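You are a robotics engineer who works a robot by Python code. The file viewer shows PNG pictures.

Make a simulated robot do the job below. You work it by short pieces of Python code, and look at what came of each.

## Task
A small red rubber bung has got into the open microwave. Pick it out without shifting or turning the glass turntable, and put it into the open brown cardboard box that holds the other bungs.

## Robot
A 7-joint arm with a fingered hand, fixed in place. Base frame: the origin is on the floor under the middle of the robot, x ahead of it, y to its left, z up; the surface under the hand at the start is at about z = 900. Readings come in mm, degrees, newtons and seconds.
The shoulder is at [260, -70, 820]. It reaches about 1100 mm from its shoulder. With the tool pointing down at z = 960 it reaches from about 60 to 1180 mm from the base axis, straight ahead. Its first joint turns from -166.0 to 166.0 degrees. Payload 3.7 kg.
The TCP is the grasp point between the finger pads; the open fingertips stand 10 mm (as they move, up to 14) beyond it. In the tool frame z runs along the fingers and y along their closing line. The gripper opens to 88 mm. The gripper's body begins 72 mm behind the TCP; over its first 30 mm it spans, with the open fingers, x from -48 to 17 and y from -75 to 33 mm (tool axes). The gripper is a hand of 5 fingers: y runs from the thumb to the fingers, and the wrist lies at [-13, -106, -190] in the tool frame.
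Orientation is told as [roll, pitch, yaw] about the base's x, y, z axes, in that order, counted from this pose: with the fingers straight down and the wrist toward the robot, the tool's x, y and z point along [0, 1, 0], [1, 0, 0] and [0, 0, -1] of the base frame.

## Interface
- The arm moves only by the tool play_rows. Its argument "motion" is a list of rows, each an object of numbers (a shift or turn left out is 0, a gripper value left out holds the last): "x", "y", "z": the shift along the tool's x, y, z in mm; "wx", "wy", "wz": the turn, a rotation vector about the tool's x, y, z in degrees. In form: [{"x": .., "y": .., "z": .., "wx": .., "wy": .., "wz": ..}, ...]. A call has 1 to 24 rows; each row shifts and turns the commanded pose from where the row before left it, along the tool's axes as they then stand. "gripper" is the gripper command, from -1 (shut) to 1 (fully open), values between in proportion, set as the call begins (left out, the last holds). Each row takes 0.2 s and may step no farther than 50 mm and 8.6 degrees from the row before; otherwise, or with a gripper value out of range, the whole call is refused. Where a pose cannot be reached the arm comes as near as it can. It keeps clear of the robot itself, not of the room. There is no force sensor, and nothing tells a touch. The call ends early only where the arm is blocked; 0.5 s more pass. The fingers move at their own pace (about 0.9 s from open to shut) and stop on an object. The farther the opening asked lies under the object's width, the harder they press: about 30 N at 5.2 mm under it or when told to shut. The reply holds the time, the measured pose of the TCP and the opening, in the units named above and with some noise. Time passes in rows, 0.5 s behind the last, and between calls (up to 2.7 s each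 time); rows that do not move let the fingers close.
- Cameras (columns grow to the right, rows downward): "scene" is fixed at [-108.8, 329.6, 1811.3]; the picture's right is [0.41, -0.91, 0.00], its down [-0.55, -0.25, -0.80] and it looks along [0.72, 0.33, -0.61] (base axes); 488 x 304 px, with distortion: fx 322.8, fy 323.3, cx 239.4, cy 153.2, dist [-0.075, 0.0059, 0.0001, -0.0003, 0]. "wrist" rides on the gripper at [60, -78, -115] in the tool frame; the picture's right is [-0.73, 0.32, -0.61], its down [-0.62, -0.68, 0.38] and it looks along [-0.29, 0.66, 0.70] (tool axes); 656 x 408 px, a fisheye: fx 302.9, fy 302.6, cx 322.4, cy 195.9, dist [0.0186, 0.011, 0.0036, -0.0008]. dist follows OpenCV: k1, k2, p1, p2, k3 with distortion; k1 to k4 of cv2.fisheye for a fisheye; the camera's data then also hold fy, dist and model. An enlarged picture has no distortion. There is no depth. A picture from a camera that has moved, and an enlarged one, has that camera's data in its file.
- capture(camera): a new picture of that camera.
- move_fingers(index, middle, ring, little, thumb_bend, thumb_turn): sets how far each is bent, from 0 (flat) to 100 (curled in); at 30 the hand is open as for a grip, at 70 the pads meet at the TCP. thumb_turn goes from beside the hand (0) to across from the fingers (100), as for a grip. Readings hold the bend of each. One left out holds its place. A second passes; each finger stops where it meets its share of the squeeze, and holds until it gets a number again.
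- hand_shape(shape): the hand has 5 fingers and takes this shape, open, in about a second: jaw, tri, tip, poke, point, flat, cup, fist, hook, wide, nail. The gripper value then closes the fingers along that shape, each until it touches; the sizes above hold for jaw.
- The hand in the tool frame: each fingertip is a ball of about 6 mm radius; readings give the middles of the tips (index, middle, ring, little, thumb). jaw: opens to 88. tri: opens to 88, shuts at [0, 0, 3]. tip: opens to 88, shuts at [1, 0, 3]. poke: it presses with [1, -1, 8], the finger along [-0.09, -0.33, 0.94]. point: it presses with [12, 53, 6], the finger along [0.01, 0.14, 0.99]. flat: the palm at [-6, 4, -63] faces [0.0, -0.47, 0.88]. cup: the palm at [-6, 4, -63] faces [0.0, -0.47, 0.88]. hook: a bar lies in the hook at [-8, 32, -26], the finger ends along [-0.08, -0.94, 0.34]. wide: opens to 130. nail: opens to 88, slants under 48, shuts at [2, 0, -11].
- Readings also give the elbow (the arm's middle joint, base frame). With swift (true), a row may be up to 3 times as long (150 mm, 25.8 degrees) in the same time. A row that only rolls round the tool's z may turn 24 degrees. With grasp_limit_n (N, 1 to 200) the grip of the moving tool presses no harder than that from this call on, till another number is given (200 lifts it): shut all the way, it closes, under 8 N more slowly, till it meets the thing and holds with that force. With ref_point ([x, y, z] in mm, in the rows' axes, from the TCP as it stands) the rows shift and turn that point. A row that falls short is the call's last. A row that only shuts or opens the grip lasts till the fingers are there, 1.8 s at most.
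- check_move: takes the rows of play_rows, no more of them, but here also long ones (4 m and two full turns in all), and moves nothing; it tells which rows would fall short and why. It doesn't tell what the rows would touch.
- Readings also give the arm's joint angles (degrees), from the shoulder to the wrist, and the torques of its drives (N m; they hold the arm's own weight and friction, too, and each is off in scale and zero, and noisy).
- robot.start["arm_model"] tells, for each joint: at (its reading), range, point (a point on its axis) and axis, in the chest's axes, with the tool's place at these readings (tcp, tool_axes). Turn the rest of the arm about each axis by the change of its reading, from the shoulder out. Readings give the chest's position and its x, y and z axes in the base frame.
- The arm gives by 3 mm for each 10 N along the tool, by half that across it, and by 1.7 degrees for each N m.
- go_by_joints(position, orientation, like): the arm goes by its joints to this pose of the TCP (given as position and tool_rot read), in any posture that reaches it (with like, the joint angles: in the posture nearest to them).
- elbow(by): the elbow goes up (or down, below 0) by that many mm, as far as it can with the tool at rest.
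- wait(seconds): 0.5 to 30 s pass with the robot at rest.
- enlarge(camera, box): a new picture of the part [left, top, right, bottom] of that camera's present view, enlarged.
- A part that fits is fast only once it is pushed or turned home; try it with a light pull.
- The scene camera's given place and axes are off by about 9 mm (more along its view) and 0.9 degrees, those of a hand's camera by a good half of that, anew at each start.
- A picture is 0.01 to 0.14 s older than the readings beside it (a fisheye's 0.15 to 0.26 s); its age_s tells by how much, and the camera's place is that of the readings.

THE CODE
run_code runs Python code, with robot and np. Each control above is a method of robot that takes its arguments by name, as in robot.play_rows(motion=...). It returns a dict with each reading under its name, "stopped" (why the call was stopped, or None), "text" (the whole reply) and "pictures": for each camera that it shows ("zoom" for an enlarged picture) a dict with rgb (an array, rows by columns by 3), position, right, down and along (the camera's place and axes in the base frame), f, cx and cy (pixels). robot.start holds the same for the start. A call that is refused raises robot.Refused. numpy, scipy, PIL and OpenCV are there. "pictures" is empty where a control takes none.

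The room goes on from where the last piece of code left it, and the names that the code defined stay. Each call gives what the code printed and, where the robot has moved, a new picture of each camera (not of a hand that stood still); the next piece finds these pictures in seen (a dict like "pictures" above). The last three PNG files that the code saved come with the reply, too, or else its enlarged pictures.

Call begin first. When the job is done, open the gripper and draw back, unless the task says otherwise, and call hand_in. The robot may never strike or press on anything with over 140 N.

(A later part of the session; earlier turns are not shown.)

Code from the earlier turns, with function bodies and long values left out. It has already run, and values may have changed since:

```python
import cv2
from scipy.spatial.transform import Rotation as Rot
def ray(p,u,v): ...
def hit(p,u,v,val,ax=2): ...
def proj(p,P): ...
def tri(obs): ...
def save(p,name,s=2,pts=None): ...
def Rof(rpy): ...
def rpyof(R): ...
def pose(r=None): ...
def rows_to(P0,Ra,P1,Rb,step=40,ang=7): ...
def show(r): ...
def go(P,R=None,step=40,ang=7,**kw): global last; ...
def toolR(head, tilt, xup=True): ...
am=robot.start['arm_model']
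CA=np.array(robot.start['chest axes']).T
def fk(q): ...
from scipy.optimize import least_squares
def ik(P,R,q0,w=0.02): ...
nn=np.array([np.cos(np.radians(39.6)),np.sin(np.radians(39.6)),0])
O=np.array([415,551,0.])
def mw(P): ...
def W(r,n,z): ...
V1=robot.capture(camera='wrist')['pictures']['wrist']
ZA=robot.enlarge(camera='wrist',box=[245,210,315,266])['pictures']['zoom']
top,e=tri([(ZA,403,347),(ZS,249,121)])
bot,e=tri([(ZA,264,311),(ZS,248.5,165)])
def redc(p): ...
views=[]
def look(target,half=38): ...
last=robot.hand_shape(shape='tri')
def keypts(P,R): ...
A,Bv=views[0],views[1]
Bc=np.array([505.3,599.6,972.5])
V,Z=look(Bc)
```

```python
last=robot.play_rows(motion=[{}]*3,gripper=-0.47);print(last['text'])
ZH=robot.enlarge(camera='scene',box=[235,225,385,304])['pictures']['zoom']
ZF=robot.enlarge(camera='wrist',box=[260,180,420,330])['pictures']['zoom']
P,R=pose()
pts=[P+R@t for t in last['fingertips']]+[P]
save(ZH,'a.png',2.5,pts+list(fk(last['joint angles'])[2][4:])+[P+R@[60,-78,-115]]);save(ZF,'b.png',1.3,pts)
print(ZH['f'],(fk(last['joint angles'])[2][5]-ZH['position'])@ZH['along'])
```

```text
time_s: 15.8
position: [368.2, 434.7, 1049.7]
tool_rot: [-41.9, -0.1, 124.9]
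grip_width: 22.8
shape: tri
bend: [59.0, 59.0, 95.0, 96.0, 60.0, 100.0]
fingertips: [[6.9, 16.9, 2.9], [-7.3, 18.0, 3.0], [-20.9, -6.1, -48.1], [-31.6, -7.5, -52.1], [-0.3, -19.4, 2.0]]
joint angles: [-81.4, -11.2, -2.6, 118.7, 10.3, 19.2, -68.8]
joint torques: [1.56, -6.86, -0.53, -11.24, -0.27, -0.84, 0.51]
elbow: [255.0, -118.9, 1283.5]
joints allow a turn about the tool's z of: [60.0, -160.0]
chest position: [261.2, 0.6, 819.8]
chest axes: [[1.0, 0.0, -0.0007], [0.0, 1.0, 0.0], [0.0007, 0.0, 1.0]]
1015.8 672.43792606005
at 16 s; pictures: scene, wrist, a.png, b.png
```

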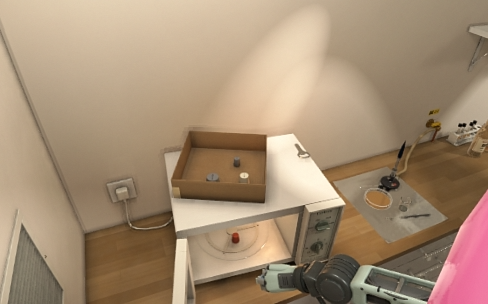

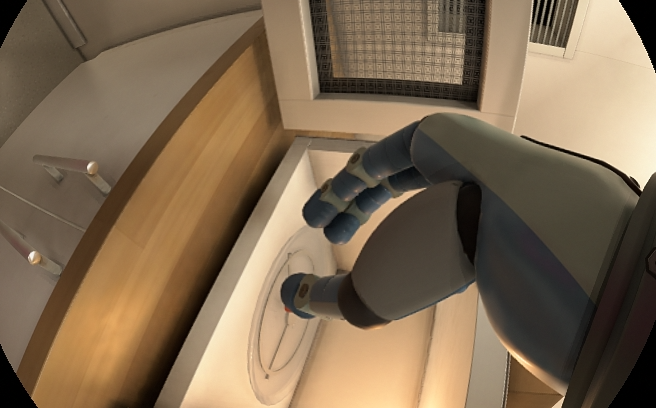

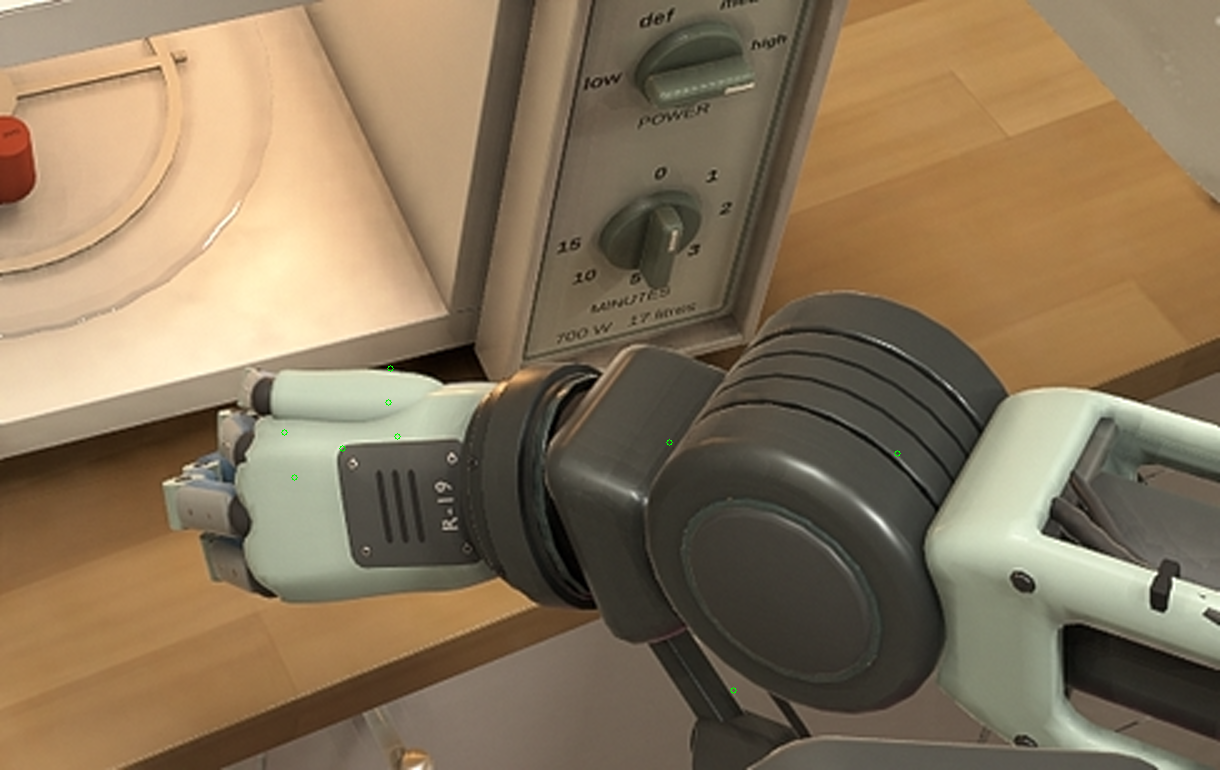

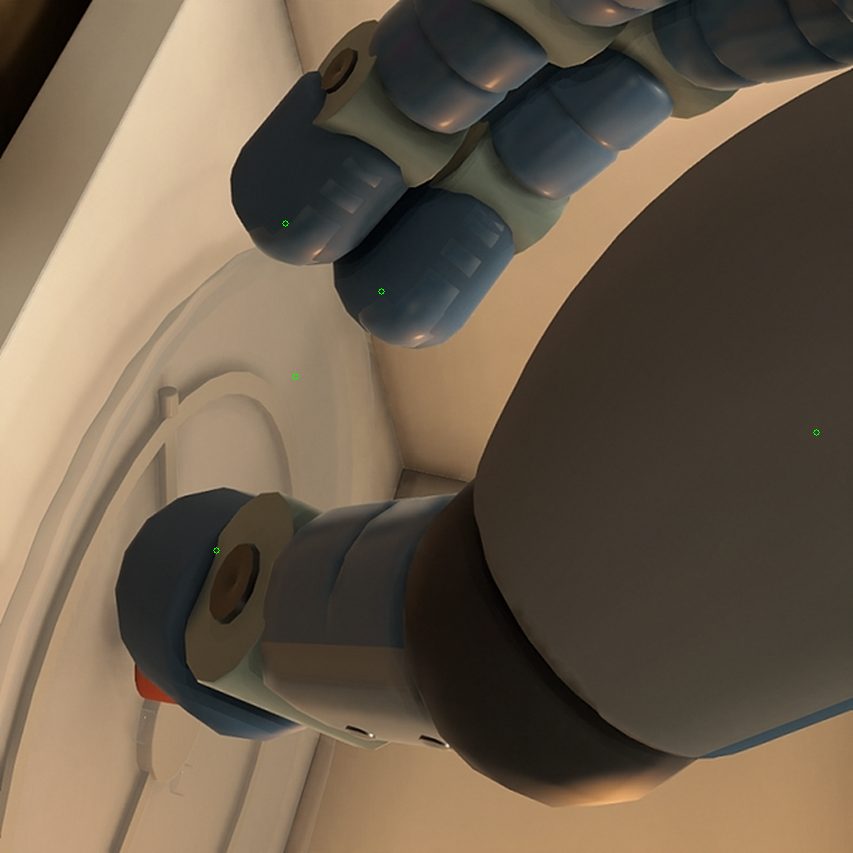

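```python
last=robot.play_rows(motion=[{}]*2,gripper=1)
Ru=toolR(82,58,True)
go(W(40,-160,1060),toolR(25,48,False))
P0,Ra=pose();P1=W(20,-120,1030)
rv=Rot.from_matrix(Ra.T@Ru).as_rotvec();print(np.degrees(rv))
for s in np.linspace(0,1,5):
    print(keypts(P0+(P1-P0)*s,Ra@Rot.from_rotvec(rv*s).as_matrix()))
print(robot.check_move(motion=rows_to(P0,Ra,P1,Ru))['text'])
```

```text
{'stopped': None, 'time_s': 22.1, 'position': [319.4, 419.0, 1060.3], 'tool_rot': [-47.8, 0.1, 115.1], 'grip_width': 82.3, 'joint angles': [-59.9, -15.7, 26.1, 121.3, -27.1, 19.2, -21.9], 'joint torques': [1.18, -3.6, -2.75, -11.44, -0.43, -0.63, 0.44], 'elbow': [199.2, -138.7, 1279.5]}
[-12.   58.2 134.1]
{'cam': array([  84.8, -298.8, 1093.2]), 'wrist': array([ 110.1, -312.1, 1197.7]), 'idx': array([  -7.4, -148.3, 1054.1]), 'thumb': array([  89.4, -169.6, 1059.7]), 'knuck': array([  -6. , -158.3, 1136.1]), 'flange': array([  79.9, -261.4, 1160.1])}
{'cam': array([  45.7, -294.6, 1090.2]), 'wrist': array([ 115. , -313. , 1171.5]), 'idx': array([  -3.7, -122.3, 1067.5]), 'thumb': array([  71.1, -177. , 1032.3]), 'knuck': array([  35.8, -129.5, 1139.8]), 'flange': array([  86.6, -256. , 1142.3])}
{'cam': array([  13.8, -277.7, 1103.3]), 'wrist': array([ 105.4, -317.3, 1145.3]), 'idx': array([  13.8,  -99.9, 1070.6]), 'thumb': array([  40.3, -179.1, 1017.1]), 'knuck': array([  80.1, -118.7, 1116.2]), 'flange': array([  84.8, -254.9, 1121.4])}
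{'cam': array([  -0.4, -250.9, 1124.2]), 'wrist': array([  83.2, -319.8, 1126.6]), 'idx': array([  36.3,  -86.3, 1059.1]), 'thumb': array([   7.1, -171.4, 1017.2]), 'knuck': array([ 107.3, -126.5, 1071.8]), 'flange': array([  73.1, -254.9, 1102.4])}
{'cam': array([   6.7, -221.1, 1141.8]), 'wrist': array([  55. , -315.5, 1119.7]), 'idx': array([  52.7,  -83.2, 1034.5]), 'thumb': array([ -17.5, -153.1, 1029.5]), 'knuck': array([ 104.7, -146. , 1021.1]), 'flange': array([  54. , -252.2, 1090. ])}
every row is in reach
fingertips at the last pose, as now bent (base frame): [[385.0, 458.0, 1037.0], [384.0, 452.0, 1023.0], [322.0, 410.0, 1038.0], [320.0, 401.0, 1032.0], [286.0, 467.0, 1030.0]]
at 22 s; pictures: scene, wrist
```

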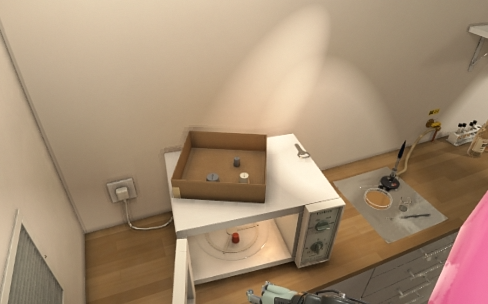

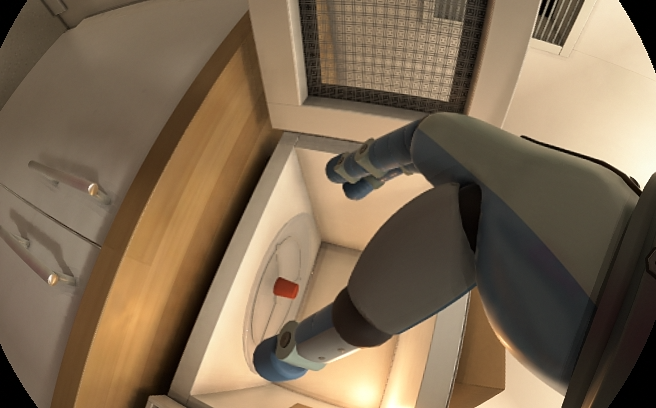

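```python
V,Z=look(Bc);save(Z,'c.png',1)
go(P1,Ru)
last=robot.wait(seconds=0.5)
V,Z=look(Bc);save(V,'a.png',2);save(Z,'b.png',1)
```

```text
3 pred [348.2 310.4] red (array([331.8, 324.2]), array([  232,   229,   204,   181, 26671], dtype=int32))
{'stopped': None, 'time_s': 28.1, 'position': [334.6, 458.0, 1031.9], 'tool_rot': [58.3, -0.2, -8.0], 'grip_width': 82.3, 'joint angles': [-21.3, -15.8, 66.1, 124.6, -68.9, 34.7, 172.0], 'joint torques': [1.91, 1.46, -4.57, -10.27, -0.78, 0.14, 0.42], 'elbow': [141.7, -75.2, 1273.7]}
4 pred [348.5 343.8] red (array([325.6, 293.1]), array([  212,   167,   233,   250, 37755], dtype=int32))
at 29 s; pictures: scene, wrist, c.png, a.png, b.png
```

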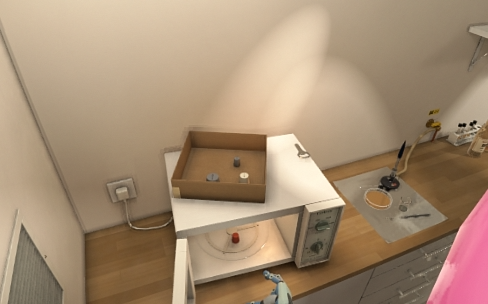

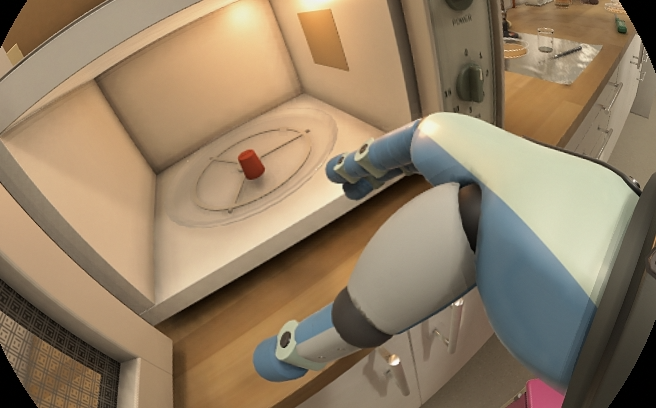

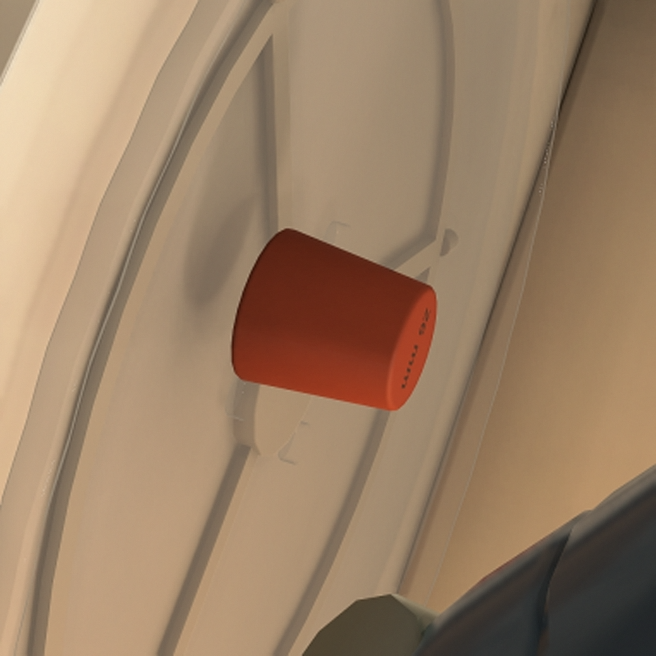

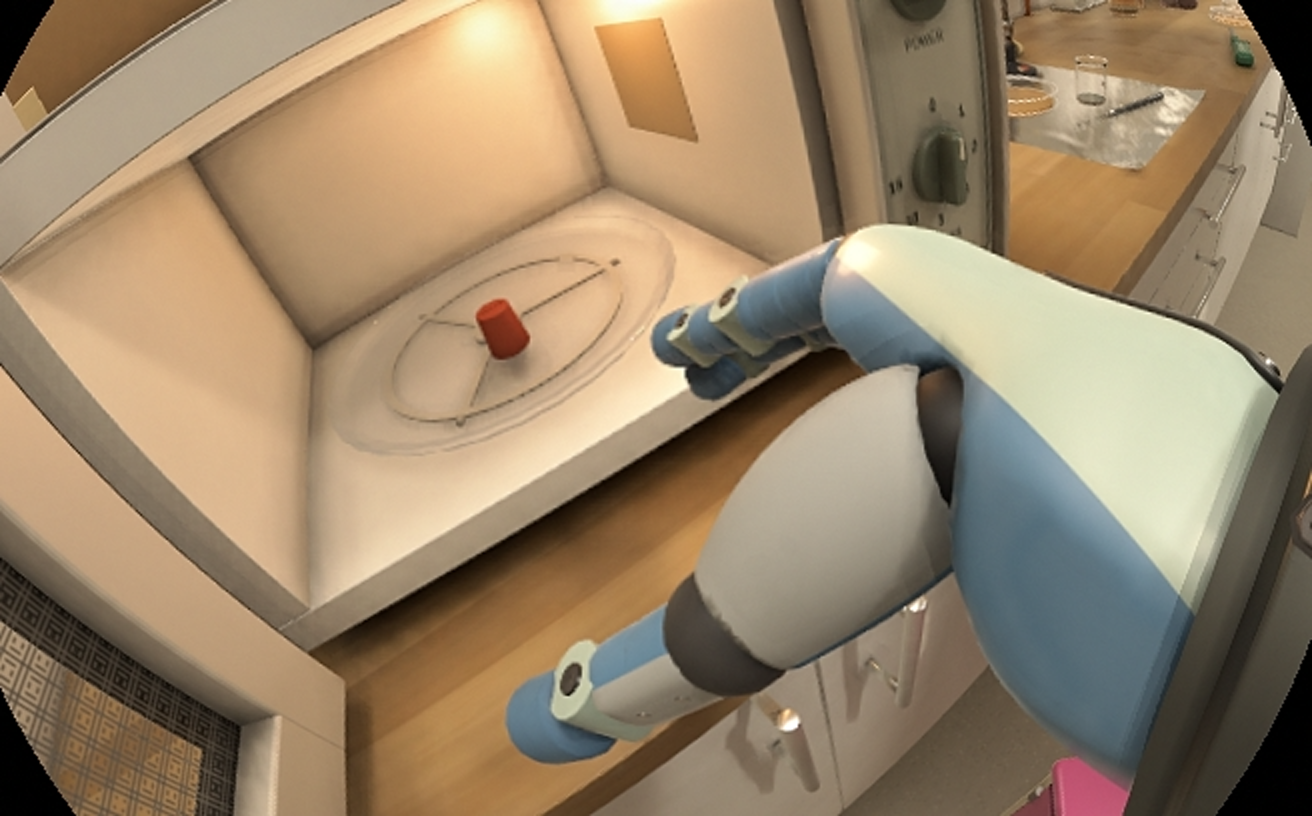

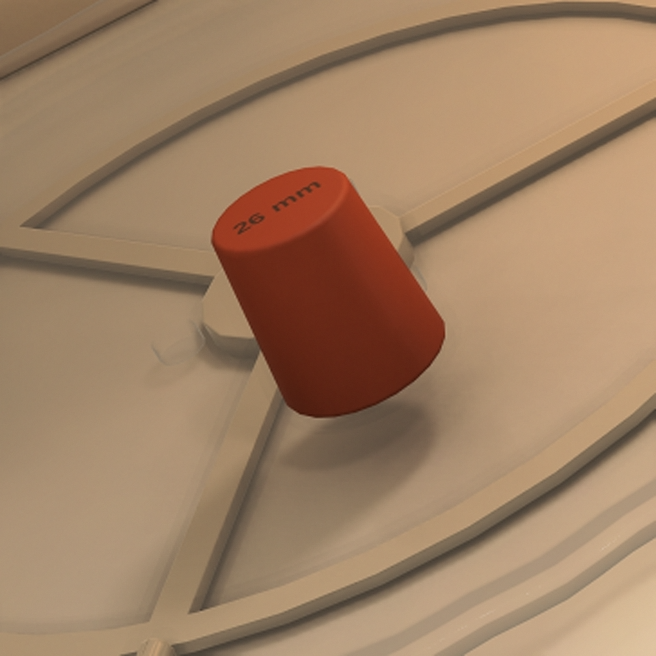

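```python
ZT0=robot.enlarge(camera='wrist',box=[150,90,350,240])['pictures']['zoom']
TC=np.array([60,-78,-115.])
Rc_t=np.array([[-0.73,0.32,-0.61],[-0.62,-0.68,0.38],[-0.29,0.66,0.70]]).T
def camR(p): return np.array([p['right'],p['down'],p['along']]).T
# exact tool->camera from the start
Rct=[v['pose'][1].T@camR(v['V']) for v in views];tct=[v['pose'][1].T@(v['V']['position']-v['pose'][0]) for v in views]
print(np.round(np.mean(Rct,0),3).tolist(),np.array(tct))
print([np.abs(camR(v['V'])-camR(v['Z'])).max() for v in views])
U,_,Vt=np.linalg.svd(np.mean(Rct,0));Rc_t=U@Vt
def corr(p,c,dp=None):
    Rt=camR(p)@Rc_t.T
    q=dict(p);dR=Rot.from_rotvec(Rt@np.radians(c[3:6])).as_matrix()
    q['position']=p['position']+Rt@c[:3]
    if dp is not None: dR=Rot.from_rotvec(np.radians(dp[3:])).as_matrix()@dR; q['position']=q['position']+dp[:3]
    for k in('right','down','along'):q[k]=dR@p[k]
    return q
angs=np.radians(np.arange(0,360,15));D=np.c_[np.cos(angs),np.sin(angs)]
def support(Z):
    m=redc(Z)[2];ys,xs=np.nonzero(m);return (np.c_[xs,ys]@D.T).max(0)+0.5
def projN(p,X):
    q=X-p['position'];z=q@p['along'];return np.c_[p['cx']+p['f']*(q@p['right'])/z,p['cy']+p['f']*(q@p['down'])/z]
th=np.linspace(0,2*np.pi,72);C=np.c_[np.cos(th),np.sin(th),0*th]
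def cone(b): return np.r_[b[:3]+C*b[3],b[:3]+C*b[4]+[0,0,b[5]]]
for v in views:
    v['sup']=support(v['Z']);v['w']=np.ones(len(D))
views[2]['w']=((np.degrees(angs)>=105)&(np.degrees(angs)<=345)).astype(float)
feat=dict(floorL=[(0,566,219),(1,577,254),(2,613,293),(4,309,609)],backL=[(0,629,384),(1,659,406),(2,674,530),(4,313,349)],
 floorR=[(0,397,672)],backR=[(0,548,652),(4,606,185)],rollR=[(0,514,589),(4,615,262)],doorB=[(0,524,186),(1,515,215),(2,566,252),(4,346,681)])
feat.pop('floorR')
names=list(feat)
def solve():
    X0=[tri([(views[i]['V'],u/2-.25,v/2-.25) for i,u,v in feat[n]])[0] for n in names]
    x0=np.r_[np.zeros(6),505,600,958,13,10.5,29,np.ravel(X0),np.zeros(6*len(views))]
    def f(x):
        c=x[:6];b=x[6:12];X=x[12:12+3*len(names)].reshape(-1,3);dp=x[12+3*len(names):].reshape(-1,6)
        r=[c[:3]/4,c[3:]/0.5,(dp[:,:3]/0.6).ravel(),(dp[:,3:]/0.15).ravel(),[(b[3]-13)/0.2]]
        for v,d in zip(views,dp):
            r.append(v['w']*((projN(corr(v['Z'],c,d),cone(b))@D.T).max(0)-v['sup'])/3)
        for n,Xi in zip(names,X):
            for i,u,v in feat[n]: r.append((proj(corr(views[i]['V'],c,dp[i]),Xi)-[u/2-.25,v/2-.25])/0.8)
        return np.concatenate(r)
    s=least_squares(f,x0);cov=np.linalg.inv(s.jac.T@s.jac);sd=np.sqrt(np.diag(cov))
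    print('cost',s.cost,'cam',np.round(s.x[:6],2).tolist(),np.round(sd[:6],2).tolist());print('bung',s.x[6:12],sd[6:12])
    for n,Xi in zip(names,s.x[12:12+3*len(names)].reshape(-1,3)):print(n,Xi,mw(Xi))
    print(np.round(s.x[12+3*len(names):].reshape(-1,6),2).tolist())
    return s.x[:6],s.x[6:12]
cc,bb=solve()
save(ZT0,'a.png',1.5)
```

```text
[[-0.726, -0.623, -0.291], [0.323, -0.682, 0.656], [-0.607, 0.383, 0.696]] [[  60.   -77.4 -116.7]
 [  60.4  -78.5 -117. ]
 [  59.4  -78.3 -116.2]
 [  60.5  -78.  -116.4]
 [  60.3  -78.3 -114.6]]
[np.float64(0.0), np.float64(0.0), np.float64(0.0), np.float64(0.0), np.float64(0.0)]
cost 17.409887431189453 cam [-2.45, 1.69, 2.55, 0.05, -0.24, 0.39] [1.34, 1.86, 2.8, 0.2, 0.22, 0.3]
bung [509.5 600.3 961.4  12.9  10.3  27.8] [2.3 2.3 1.8 0.1 0.2 0.4]
floorL [328.2 658.  950. ] [-137.8    1.3  950. ]
backL [559.2 836.4 955.6] [-128.   293.   955.6]
backR [763.9 606.4 956.3] [179.7 304.1 956.3]
rollR [610.3 560.6 951.2] [117.1 156.6 951.2]
doorB [303.9 639.1 924.9] [-138.7  -29.5  924.9]
[[-0.17, -0.45, 0.06, -0.02, -0.02, 0.02], [0.41, 0.12, -0.17, 0.0, 0.08, -0.11], [0.14, 0.23, -0.27, -0.01, 0.06, -0.17], [-0.23, 0.33, 0.18, 0.1, -0.01, 0.17], [-0.16, -0.23, 0.2, -0.1, -0.06, 0.08]]
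at 29 s; pictures: a.png
```

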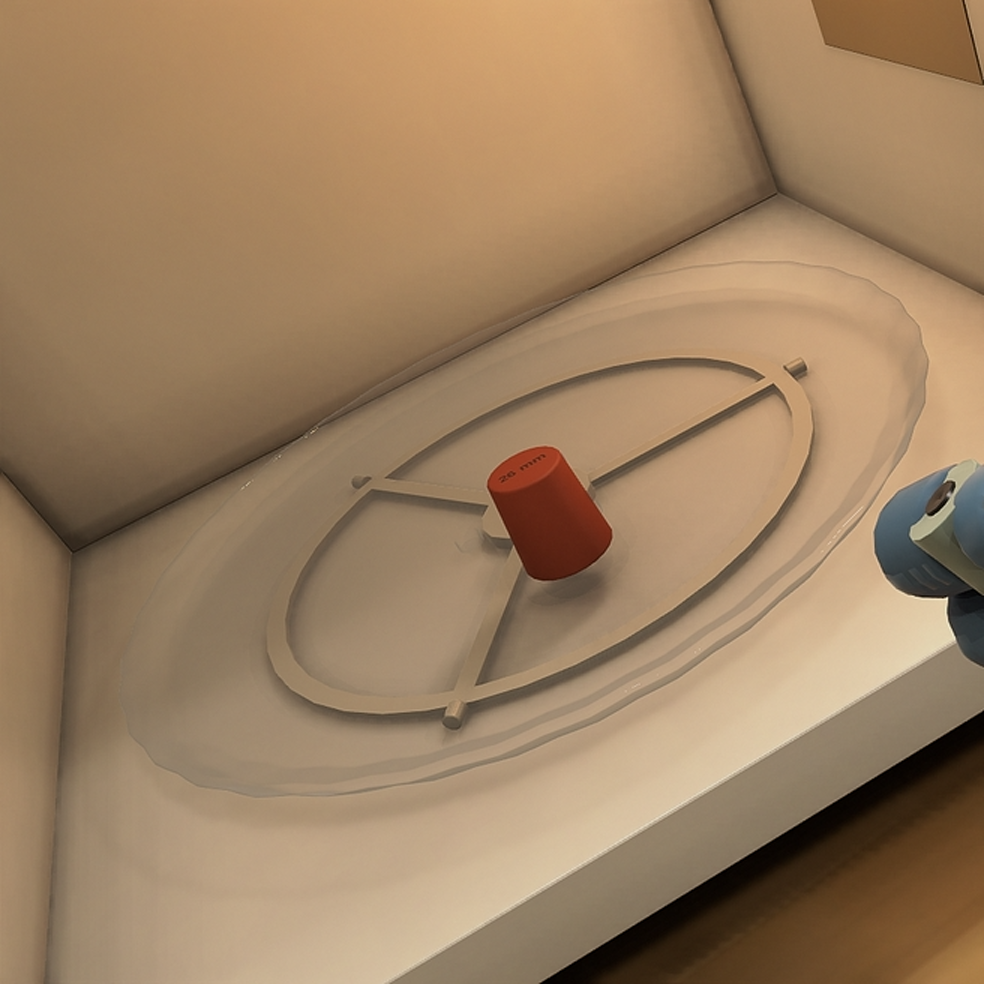

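```python
def hitn(p,u,v,n):
    o,d=ray(p,u,v);return o+d*(n-(o-O)@nn)/(d@nn)
for i,u,v in [(4,60,213),(4,200,108),(4,0,272),(0,735,797),(0,781,660),(1,905,680),(1,870,810),(2,930,800),(2,947,650)]:
    print(i,mw(hitn(corr(views[i]['V'],cc),u/2,v/2,3)))
for i,u,v in [(0,397,672),(4,309,609),(4,690,384),(1,405,814)]:
    print('floor',i,mw(hitn(corr(views[i]['V'],cc),u/2,v/2,3)))
go(W(30,-140,1045),toolR(20,50,False))
last=robot.hand_shape(shape='tip');print(last['text'])
last=robot.play_rows(motion=[{}]*5,gripper=-1,grasp_limit_n=6);print(last['text'])
ZF=robot.enlarge(camera='wrist',box=[260,190,400,320])['pictures']['zoom']
P,R=pose()
pts=[P+R@t for t in last['fingertips']]+[P]
save(corr(ZF,cc),'b.png',1.3,pts)
```

```text
4 [-102.6    3.  1156.8]
4 [ -39.7    3.  1157.7]
4 [-136.6    3.  1154.9]
0 [ 178.7    3.  1153.7]
0 [  99.2    3.  1155.3]
1 [  21.6    3.  1156.1]
1 [  84.7    3.  1160.2]
2 [ 102.5    3.  1157.1]
2 [  43.     3.  1156.1]
floor 0 [178.3   3.  948.8]
floor 4 [-138.3    3.   949.8]
floor 4 [ 86.8   3.  948.1]
floor 1 [168.9   3.  949.4]
{'stopped': None, 'time_s': 33.3, 'position': [329.1, 439.6, 1046.0], 'tool_rot': [-49.7, 0.2, 110.2], 'grip_width': 82.3, 'joint angles': [-61.9, -11.0, 27.6, 120.5, -52.0, 22.7, 4.1], 'joint torques': [2.04, -6.46, -2.0, -10.63, -0.64, -0.48, 0.39], 'elbow': [218.9, -106.5, 1283.6]}
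time_s: 34.2
position: [328.7, 439.3, 1045.5]
tool_rot: [-49.6, 0.2, 110.1]
grip_width: 77.1
shape: tip
bend: [30.0, 92.0, 95.0, 96.0, 35.0, 97.0]
fingertips: [[-0.1, 49.8, 2.3], [-7.0, -2.8, -37.7], [-20.9, -6.1, -48.1], [-31.6, -7.5, -52.1], [0.3, -50.1, 1.2]]
joint angles: [-61.8, -11.1, 27.7, 120.6, -52.1, 22.7, 4.5]
joint torques: [1.46, -5.69, -2.17, -10.94, -0.65, -0.36, 0.5]
elbow: [216.7, -106.8, 1284.6]
chest position: [261.1, 0.6, 819.8]
chest axes: [[1.0, 0.0, -0.0007], [0.0, 1.0, -0.0001], [0.0007, 0.0001, 1.0]]
time_s: 38.4
position: [326.1, 439.3, 1045.4]
tool_rot: [-49.6, 0.2, 110.1]
grip_width: 0.0
shape: tip
bend: [70.0, 98.0, 99.0, 100.0, 70.0, 100.0]
fingertips: [[3.0, 0.2, 3.1], [-7.3, -3.1, -45.0], [-20.1, -5.9, -51.4], [-29.4, -6.8, -57.1], [-1.7, -6.1, 1.7]]
joint angles: [-61.8, -11.1, 27.7, 120.6, -52.1, 22.7, 4.5]
joint torques: [1.64, -5.82, -2.39, -11.13, -0.65, -0.36, 0.46]
elbow: [216.7, -106.8, 1284.6]
joints allow a turn about the tool's z of: [0.0, 0.0]
chest position: [261.1, 0.6, 819.8]
chest axes: [[1.0, 0.0, -0.0007], [0.0, 1.0, -0.0001], [0.0007, 0.0001, 1.0]]
at 38 s; pictures: scene, wrist, b.png
```

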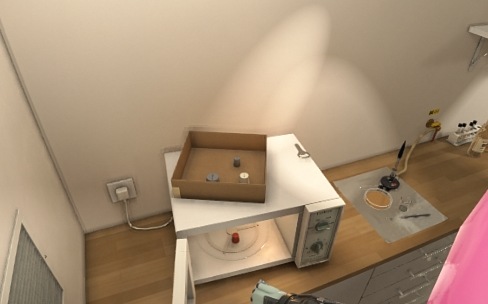

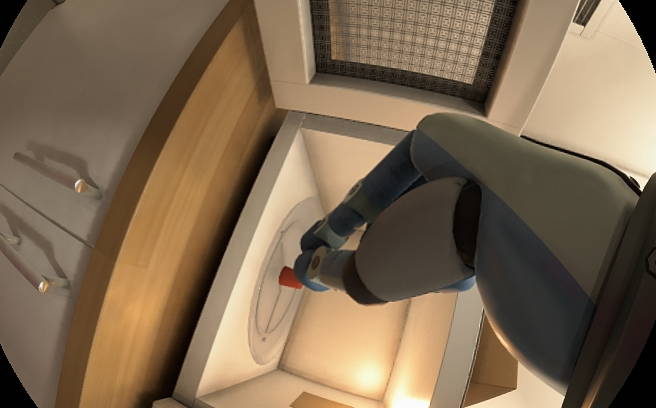

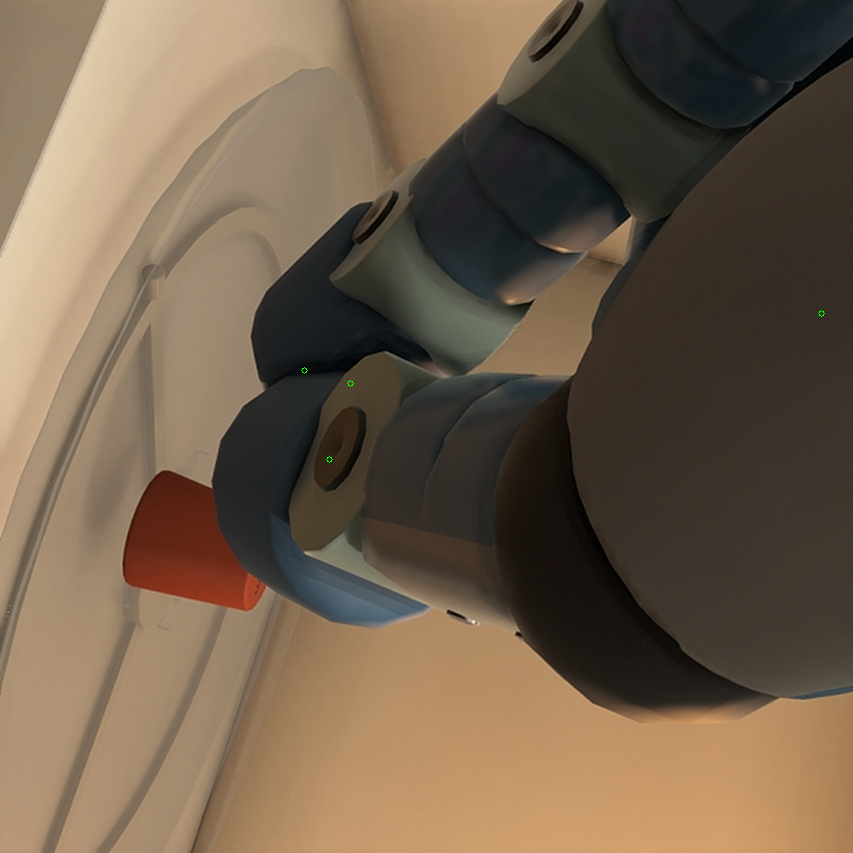

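```python
def settle(n=4):
    global last
    rs=[robot.wait(seconds=0.5) for i in range(n)]
    Ps=np.array([r['position'] for r in rs]);Es=np.array([r['tool_rot'] for r in rs])
    last=dict(rs[-1]);last['position']=list(np.median(Ps,0));last['tool_rot']=list(np.median(Es,0))
    print('settled',np.median(Ps,0),np.median(Es,0),'spread',np.ptp(Ps,axis=0),'fk',fk(last['joint angles'])[0])
def wristclear(q):
    T=np.eye(3)
    for i in range(5):
        a=np.array(am['axis'][i]);T=T@Rot.from_rotvec(a/np.linalg.norm(a)*np.radians(q[i]-am['at'][i])).as_matrix()
    a6=CA@T@np.array(am['axis'][5]);P,R,pts=fk(q);w=pts[5];a7=R@[0,.603,.798]
    e1=np.cross(a6,a7);out=[]
    for t in np.linspace(0,2*np.pi,36):
        for s in(-54,0,54): out.append(w+a6*s+42*(np.cos(t)*a7+np.sin(t)*e1))
        for s in(60,80,100): out.append(w+a7*s+42*(np.cos(t)*a6+np.sin(t)*e1))
    for s in(-50,50):
        for t in(-35,35): out.append(w+a7*65+a6*s+e1*t)
    M=np.array([mw(p) for p in out])
    return np.min(np.hypot(np.maximum(0,3-M[:,1]),np.maximum(0,1156-M[:,2])))
Rg=toolR(12,51,False)
def graspP(b,h=19): 
    zh=Rg[:,2]*[1,1,0];zh/=np.linalg.norm(zh)
    return np.array(b[:3])+[0,0,h]-zh*1.8
G=graspP(bb);print(G,mw(G))
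q=last['joint angles']
for P in [G-Rg[:,2]*110,G-Rg[:,2]*70,G-Rg[:,2]*40,G,G+[0,0,16]]:
    q,e=ik(P,Rg,q);print(mw(P),q,round(wristclear(q),1),keypts(P,Rg)['cam'])
last=robot.play_rows(motion=[{}]*6,gripper=0.2,grasp_limit_n=6);print(last['grip_width'],last['fingertips'])
settle()
go(G-Rg[:,2]*105-nn*15,Rg,step=25)
settle()
Bc=bb[:3]+[0,0,14]
V,Z=look(Bc,45);save(Z,'b.png',1)
```

```text
[507.7 599.9 980.4] [ 21.5 102.6 980.4]
[ -18.1   26.9 1049.6] [-64.8  10.1  22.7  99.5 -66.7  31.5  12.4] 42.5 [  -7.9 -121.9 1075.3]
[  -3.7   54.4 1024.4] [-63.7  12.1  20.8 100.5 -70.8  27.8  15.4] 23.6 [   6.5  -94.4 1050.2]
[   7.1   75.1 1005.5] [-63.   13.7  19.2 100.9 -74.4  25.2  18.2] 20.2 [  17.3  -73.7 1031.3]
[ 21.5 102.6 980.4] [-62.2  16.2  17.  101.1 -79.9  22.   22.6] 21.4 [  31.7  -46.2 1006.1]
[ 21.5 102.6 996.4] [-61.   15.6  18.4  99.7 -75.3  22.8  17.5] 11.0 [  31.7  -46.2 1022.1]
57.3 [[0.0, 32.2, 3.5], [-7.6, -3.2, -39.2], [-21.6, -6.3, -47.0], [-31.2, -7.2, -51.3], [0.2, -33.4, 2.5]]
settled [ 326.1  439.3 1045.4] [-49.6   0.2 110.1] spread [0. 0. 0.] fk [ 325.8  438.9 1045.4]
{'stopped': None, 'time_s': 44.4, 'position': [417.9, 575.0, 1046.3], 'tool_rot': [-51.2, 0.1, 101.7], 'grip_width': 57.3, 'joint angles': [-58.4, 9.6, 30.7, 101.2, -69.7, 33.1, 15.3], 'joint torques': [1.95, -16.08, 0.16, -10.74, -0.84, -0.35, 0.53], 'elbow': [300.5, 37.0, 1271.7]}
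settled [ 417.9  574.8 1046. ] [-51.2   0.1 101.8] spread [0.  0.1 0. ] fk [ 416.8  572.9 1047.8]
5 pred [359.4 301.8] red (array([306.1, 297.9]), array([  156,   166,   305,   255, 54926], dtype=int32))
at 46 s; pictures: scene, wrist, b.png
```

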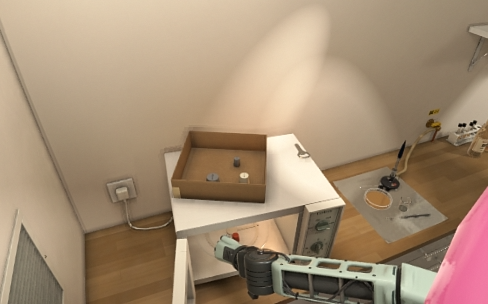

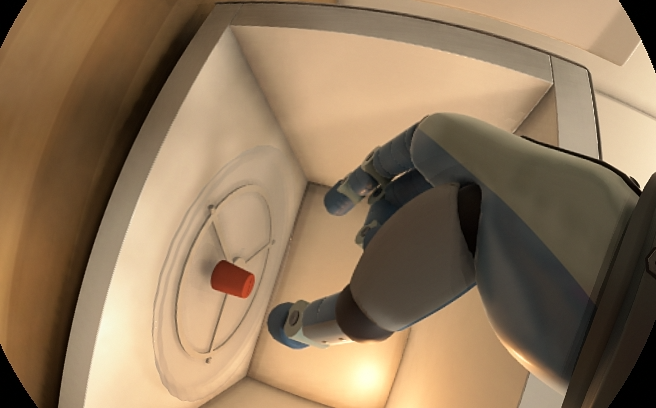

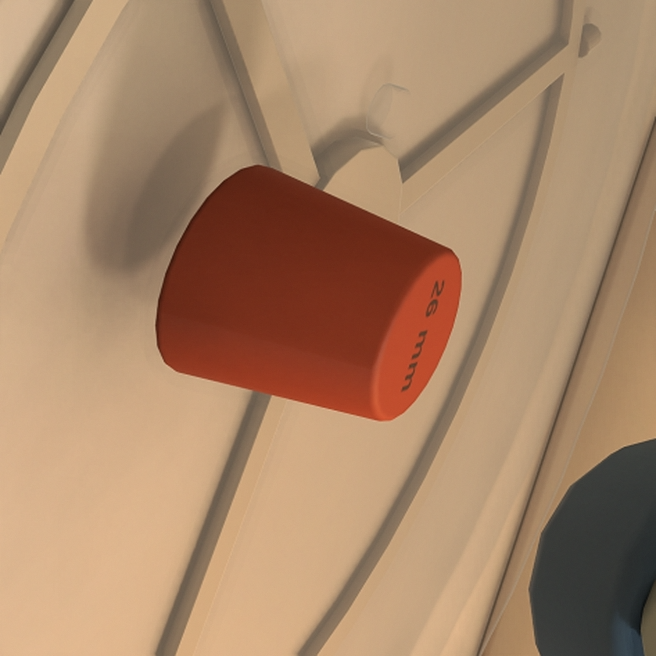

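```python
v=views[5];v['sup']=support(v['Z']);v['w']=np.ones(len(D))
print('cam in tool',v['pose'][1].T@(v['V']['position']-v['pose'][0]))
feat['floorL'].append((5,231*2,27*2));feat['backL'].append((5,307*2+1,182*2));feat['backR'].append((5,247*2,377*2));feat['rollR'].append((5,208*2,361*2))
cc,bb=solve()
def single(v,c=None):
    c=cc if c is None else c
    p=corr(v['Z'],c)
    s=least_squares(lambda x:v['w']*((projN(p,cone(np.r_[x,bb[3:]]))@D.T).max(0)-v['sup']),bb[:3]);return s.x,np.sqrt(np.mean(s.fun**2))
for v in views:print(single(v))
G=graspP(bb);print(G)
go(G-Rg[:,2]*45,Rg,step=15)
settle(2)
V,Z=look(Bc,55);save(Z,'b.png',1)
v=views[-1];v['sup']=support(v['Z']);v['w']=np.ones(len(D));print(single(v))
ZW=robot.enlarge(camera='scene',box=[190,195,320,304])['pictures']['zoom'];save(ZW,'a.png',2)
print(wristclear(last['joint angles']))
```

```text
cam in tool [  59.3  -79.6 -115.5]
cost 21.275919621322576 cam [-2.81, 2.5, 3.38, 0.04, -0.18, 0.54] [0.98, 1.54, 2.36, 0.15, 0.19, 0.25]
bung [508.2 598.5 961.8  12.9  10.3  27.6] [1.7 1.8 1.6 0.1 0.1 0.2]
floorL [329.2 657.8 950. ] [-137.    2.  950.]
backL [557.6 832.  956.4] [-125.6  289.   956.4]
backR [758.4 602.9 956.2] [179.  297.7 956.2]
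rollR [604.5 556.7 953.2] [116.4 149.7 953.2]
doorB [304.3 638.  925.8] [-137.5  -29.8  925.8]
[[-0.13, -0.44, -0.07, -0.07, 0.02, 0.01], [0.46, -0.08, -0.21, -0.04, 0.07, -0.18], [0.12, 0.26, -0.39, -0.04, 0.07, -0.16], [-0.22, 0.26, 0.12, 0.07, -0.0, 0.15], [-0.18, -0.27, 0.24, -0.11, -0.03, 0.03], [-0.05, 0.27, 0.3, 0.09, -0.06, 0.12]]
(array([509.9, 600.8, 961.6]), np.float64(0.5061426015728383))
(array([506.4, 599.1, 962.8]), np.float64(0.6875989578858843))
(array([508.9, 601. , 961.7]), np.float64(0.39105996258522313))
(array([509.1, 597.3, 961.3]), np.float64(0.5418647939834556))
(array([508.8, 599.3, 961.4]), np.float64(0.36153781223728226))
(array([507.7, 597.3, 961.4]), np.float64(0.5997058816627459))
[506.5 598.2 980.8]
{'stopped': None, 'time_s': 48.0, 'position': [471.3, 590.4, 1009.3], 'tool_rot': [-51.0, -0.3, 101.9], 'grip_width': 57.3, 'joint angles': [-56.3, 13.5, 27.6, 101.5, -76.3, 27.3, 19.3], 'joint torques': [1.3, -18.06, 0.67, -10.62, -0.77, -0.16, 0.51], 'elbow': [322.4, 62.3, 1266.1]}
settled [ 471.2  590.4 1009.4] [-51.   -0.3 101.9] spread [0. 0. 0.] fk [ 471.8  588.7 1010.6]
6 pred [353.4 305.1] red (array([297.7, 278.4]), array([  137,   134,   328,   279, 65310], dtype=int32))
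(array([505.9, 598.3, 960.3]), np.float64(0.7352452096207452))
23.06478441988983
at 49 s; pictures: scene, wrist, b.png, a.png
```

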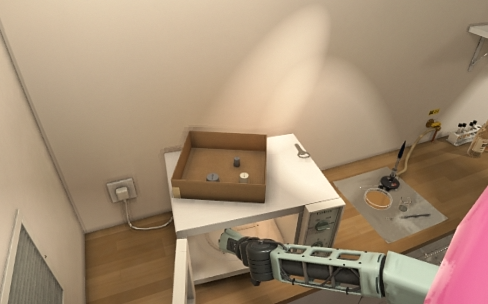

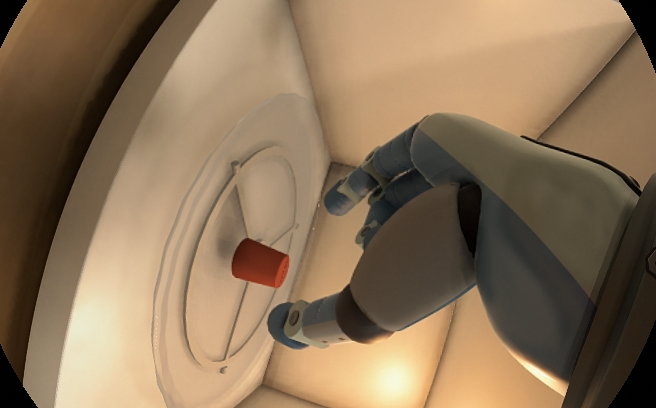

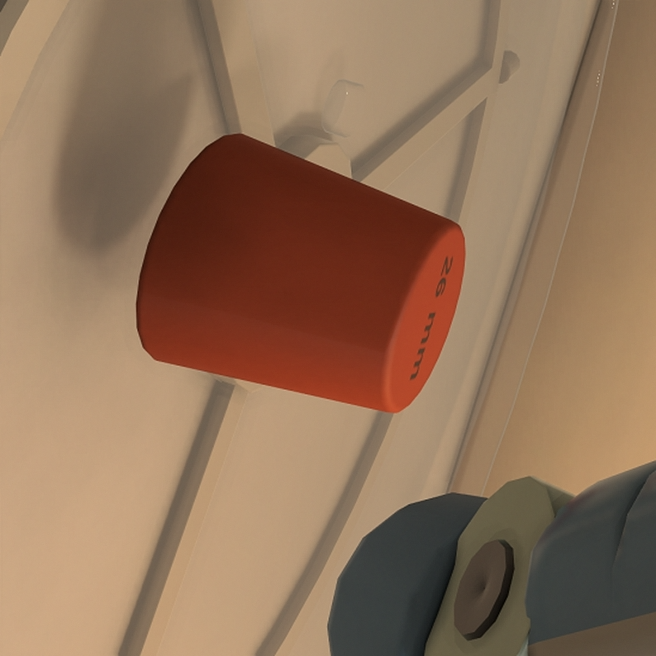

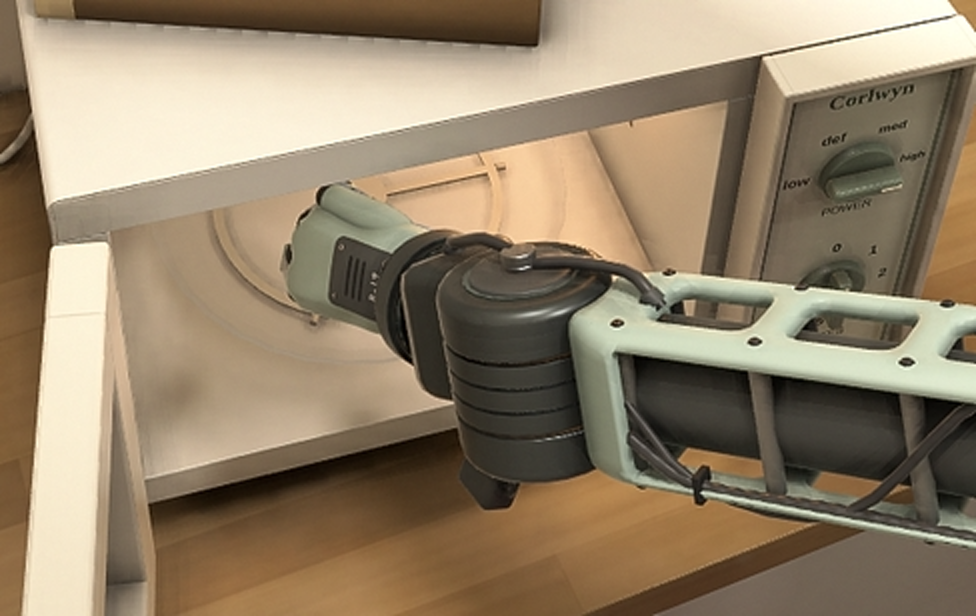

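```python
bb2=np.r_[506.7,598.3,961.0,bb[3:]]
G=graspP(bb2)
go(G-Rg[:,2]*4+[0,0,3],Rg,step=6)
settle(2)
V,Z=look(Bc,75)
v=views[-1];v['sup']=support(v['Z']);v['w']=np.ones(len(D));s=single(v);print(s)
P,R=pose();print('bung axis at 16.5 mm in tool',R.T@(s[0]+[0,0,16.5]-P), last['fingertips'])
save(corr(Z,cc),'b.png',1.4,[P+R@t for t in last['fingertips']]+[P])
print(wristclear(last['joint angles']))
```

```text
{'stopped': None, 'time_s': 50.9, 'position': [500.7, 596.4, 984.2], 'tool_rot': [-51.0, 0.3, 102.2], 'grip_width': 57.3, 'joint angles': [-55.6, 16.1, 25.7, 101.5, -80.9, 24.8, 22.2], 'joint torques': [2.16, -19.39, 1.17, -11.38, -0.64, 0.0, 0.46], 'elbow': [337.3, 76.5, 1258.9]}
settled [501.4 596.7 985.6] [-51.    0.3 102.1] spread [0.1 0.  0. ] fk [500.2 595.9 987.2]
7 pred [337.4 307.3] red (array([299.5, 278.1]), array([  161,   151,   283,   247, 49971], dtype=int32))
(array([504.8, 597.9, 960.7]), np.float64(0.714946458862563))
bung axis at 16.5 mm in tool [4.2 0.5 8.1] [[0.0, 32.2, 3.5], [-7.6, -3.2, -39.2], [-21.6, -6.3, -47.0], [-31.2, -7.2, -51.3], [0.2, -33.4, 2.5]]
22.687706661678355
at 52 s; pictures: scene, wrist, b.png
```

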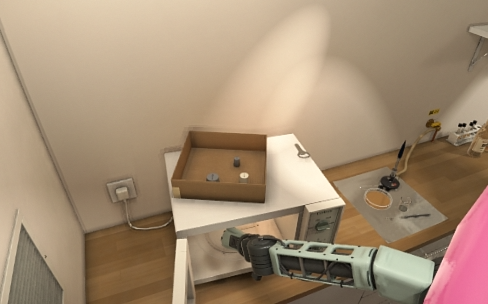

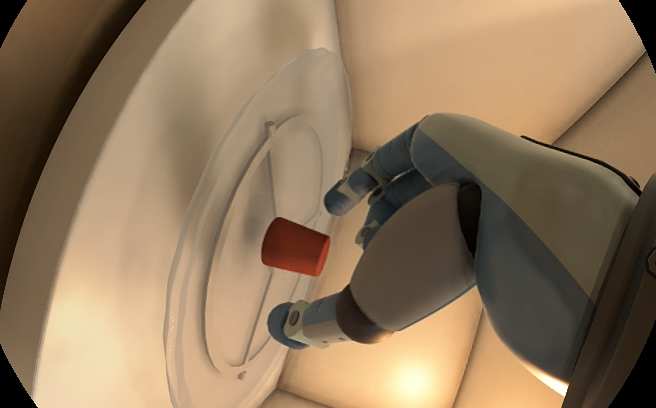

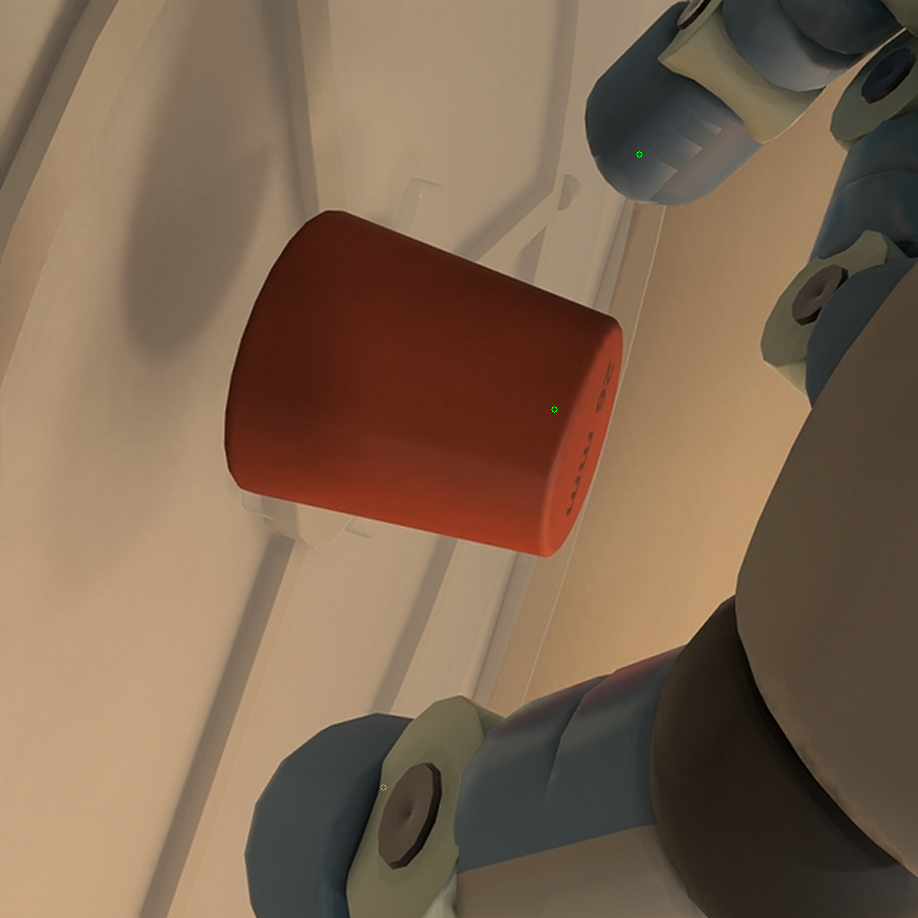

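```python
cc,bb=solve()
for v in views[4:]:print(single(v))
P,R=pose();s=single(views[-1])[0];est=(s+bb[:3])/2
t=R.T@(est+[0,0,17]-P);print('target in tool',t)
d=t-[0.3,0,2.6];print(d)
assert np.linalg.norm(d)<10
last=robot.play_rows(motion=[dict(x=d[0]/3,y=d[1]/3,z=d[2]/3)]*3)
last=robot.play_rows(motion=[{}]*4,gripper=-0.15,grasp_limit_n=6)
settle(2);print(last['grip_width'])
V,Z=look(Bc,75)
P,R=pose();print(last['fingertips'],R.T@(est+[0,0,17]-P))
save(corr(Z,cc),'b.png',1.4,[P+R@t for t in last['fingertips']]+[P])
```

```text
cost 28.11920874935075 cam [-4.56, 3.31, 5.7, -0.0, 0.01, 0.42] [0.8, 1.45, 2.16, 0.14, 0.15, 0.22]
bung [507.7 599.  960.8  12.8  10.2  27.4] [1.5 1.6 1.4 0.1 0.1 0.2]
floorL [329.9 657.8 949.3] [-136.5    2.5  949.3]
backL [557.4 832.7 954.4] [-126.3  289.2  954.4]
backR [759.4 605.1 953.6] [177.9 299.8 953.6]
rollR [604.3 558.1 951.6] [115.2 150.4 951.6]
doorB [304.9 637.3 925.7] [-136.7  -29.8  925.7]
[[-0.21, -0.31, -0.14, -0.08, 0.04, 0.06], [0.32, -0.07, -0.3, -0.06, 0.1, -0.14], [0.03, 0.28, -0.44, -0.04, 0.1, -0.15], [-0.28, 0.3, 0.09, 0.07, 0.02, 0.18], [-0.12, -0.19, 0.17, -0.14, 0.05, 0.05], [-0.68, 0.12, -0.2, 0.03, 0.05, 0.19], [0.26, -0.12, 0.47, 0.04, -0.08, -0.05], [0.67, 0.01, 0.33, 0.02, -0.06, -0.07]]
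(array([508.5, 599.6, 961.1]), np.float64(0.36858799290099026))
(array([508.7, 598.1, 961.2]), np.float64(0.5656338890261501))
(array([507.3, 599.2, 960. ]), np.float64(0.6937751766792024))
(array([506.5, 598.8, 960.4]), np.float64(0.6818182544786826))
target in tool [2.4 1.  9.8]
[2.1 1.  7.2]
settled [506.5 597.  978.3] [-51.    0.3 102.1] spread [0.  0.1 0. ] fk [505.4 596.8 980.8]
38.1
8 pred [333.7 309.4] red (array([300.9, 277. ]), array([  158,   145,   292,   256, 53037], dtype=int32))
[[0.1, 25.6, 2.6], [-6.9, -3.0, -38.5], [-20.9, -6.1, -46.0], [-29.9, -7.3, -52.6], [0.3, -24.6, 3.3]] [-0.1  1.8  1.2]
at 55 s; pictures: scene, wrist, b.png
```

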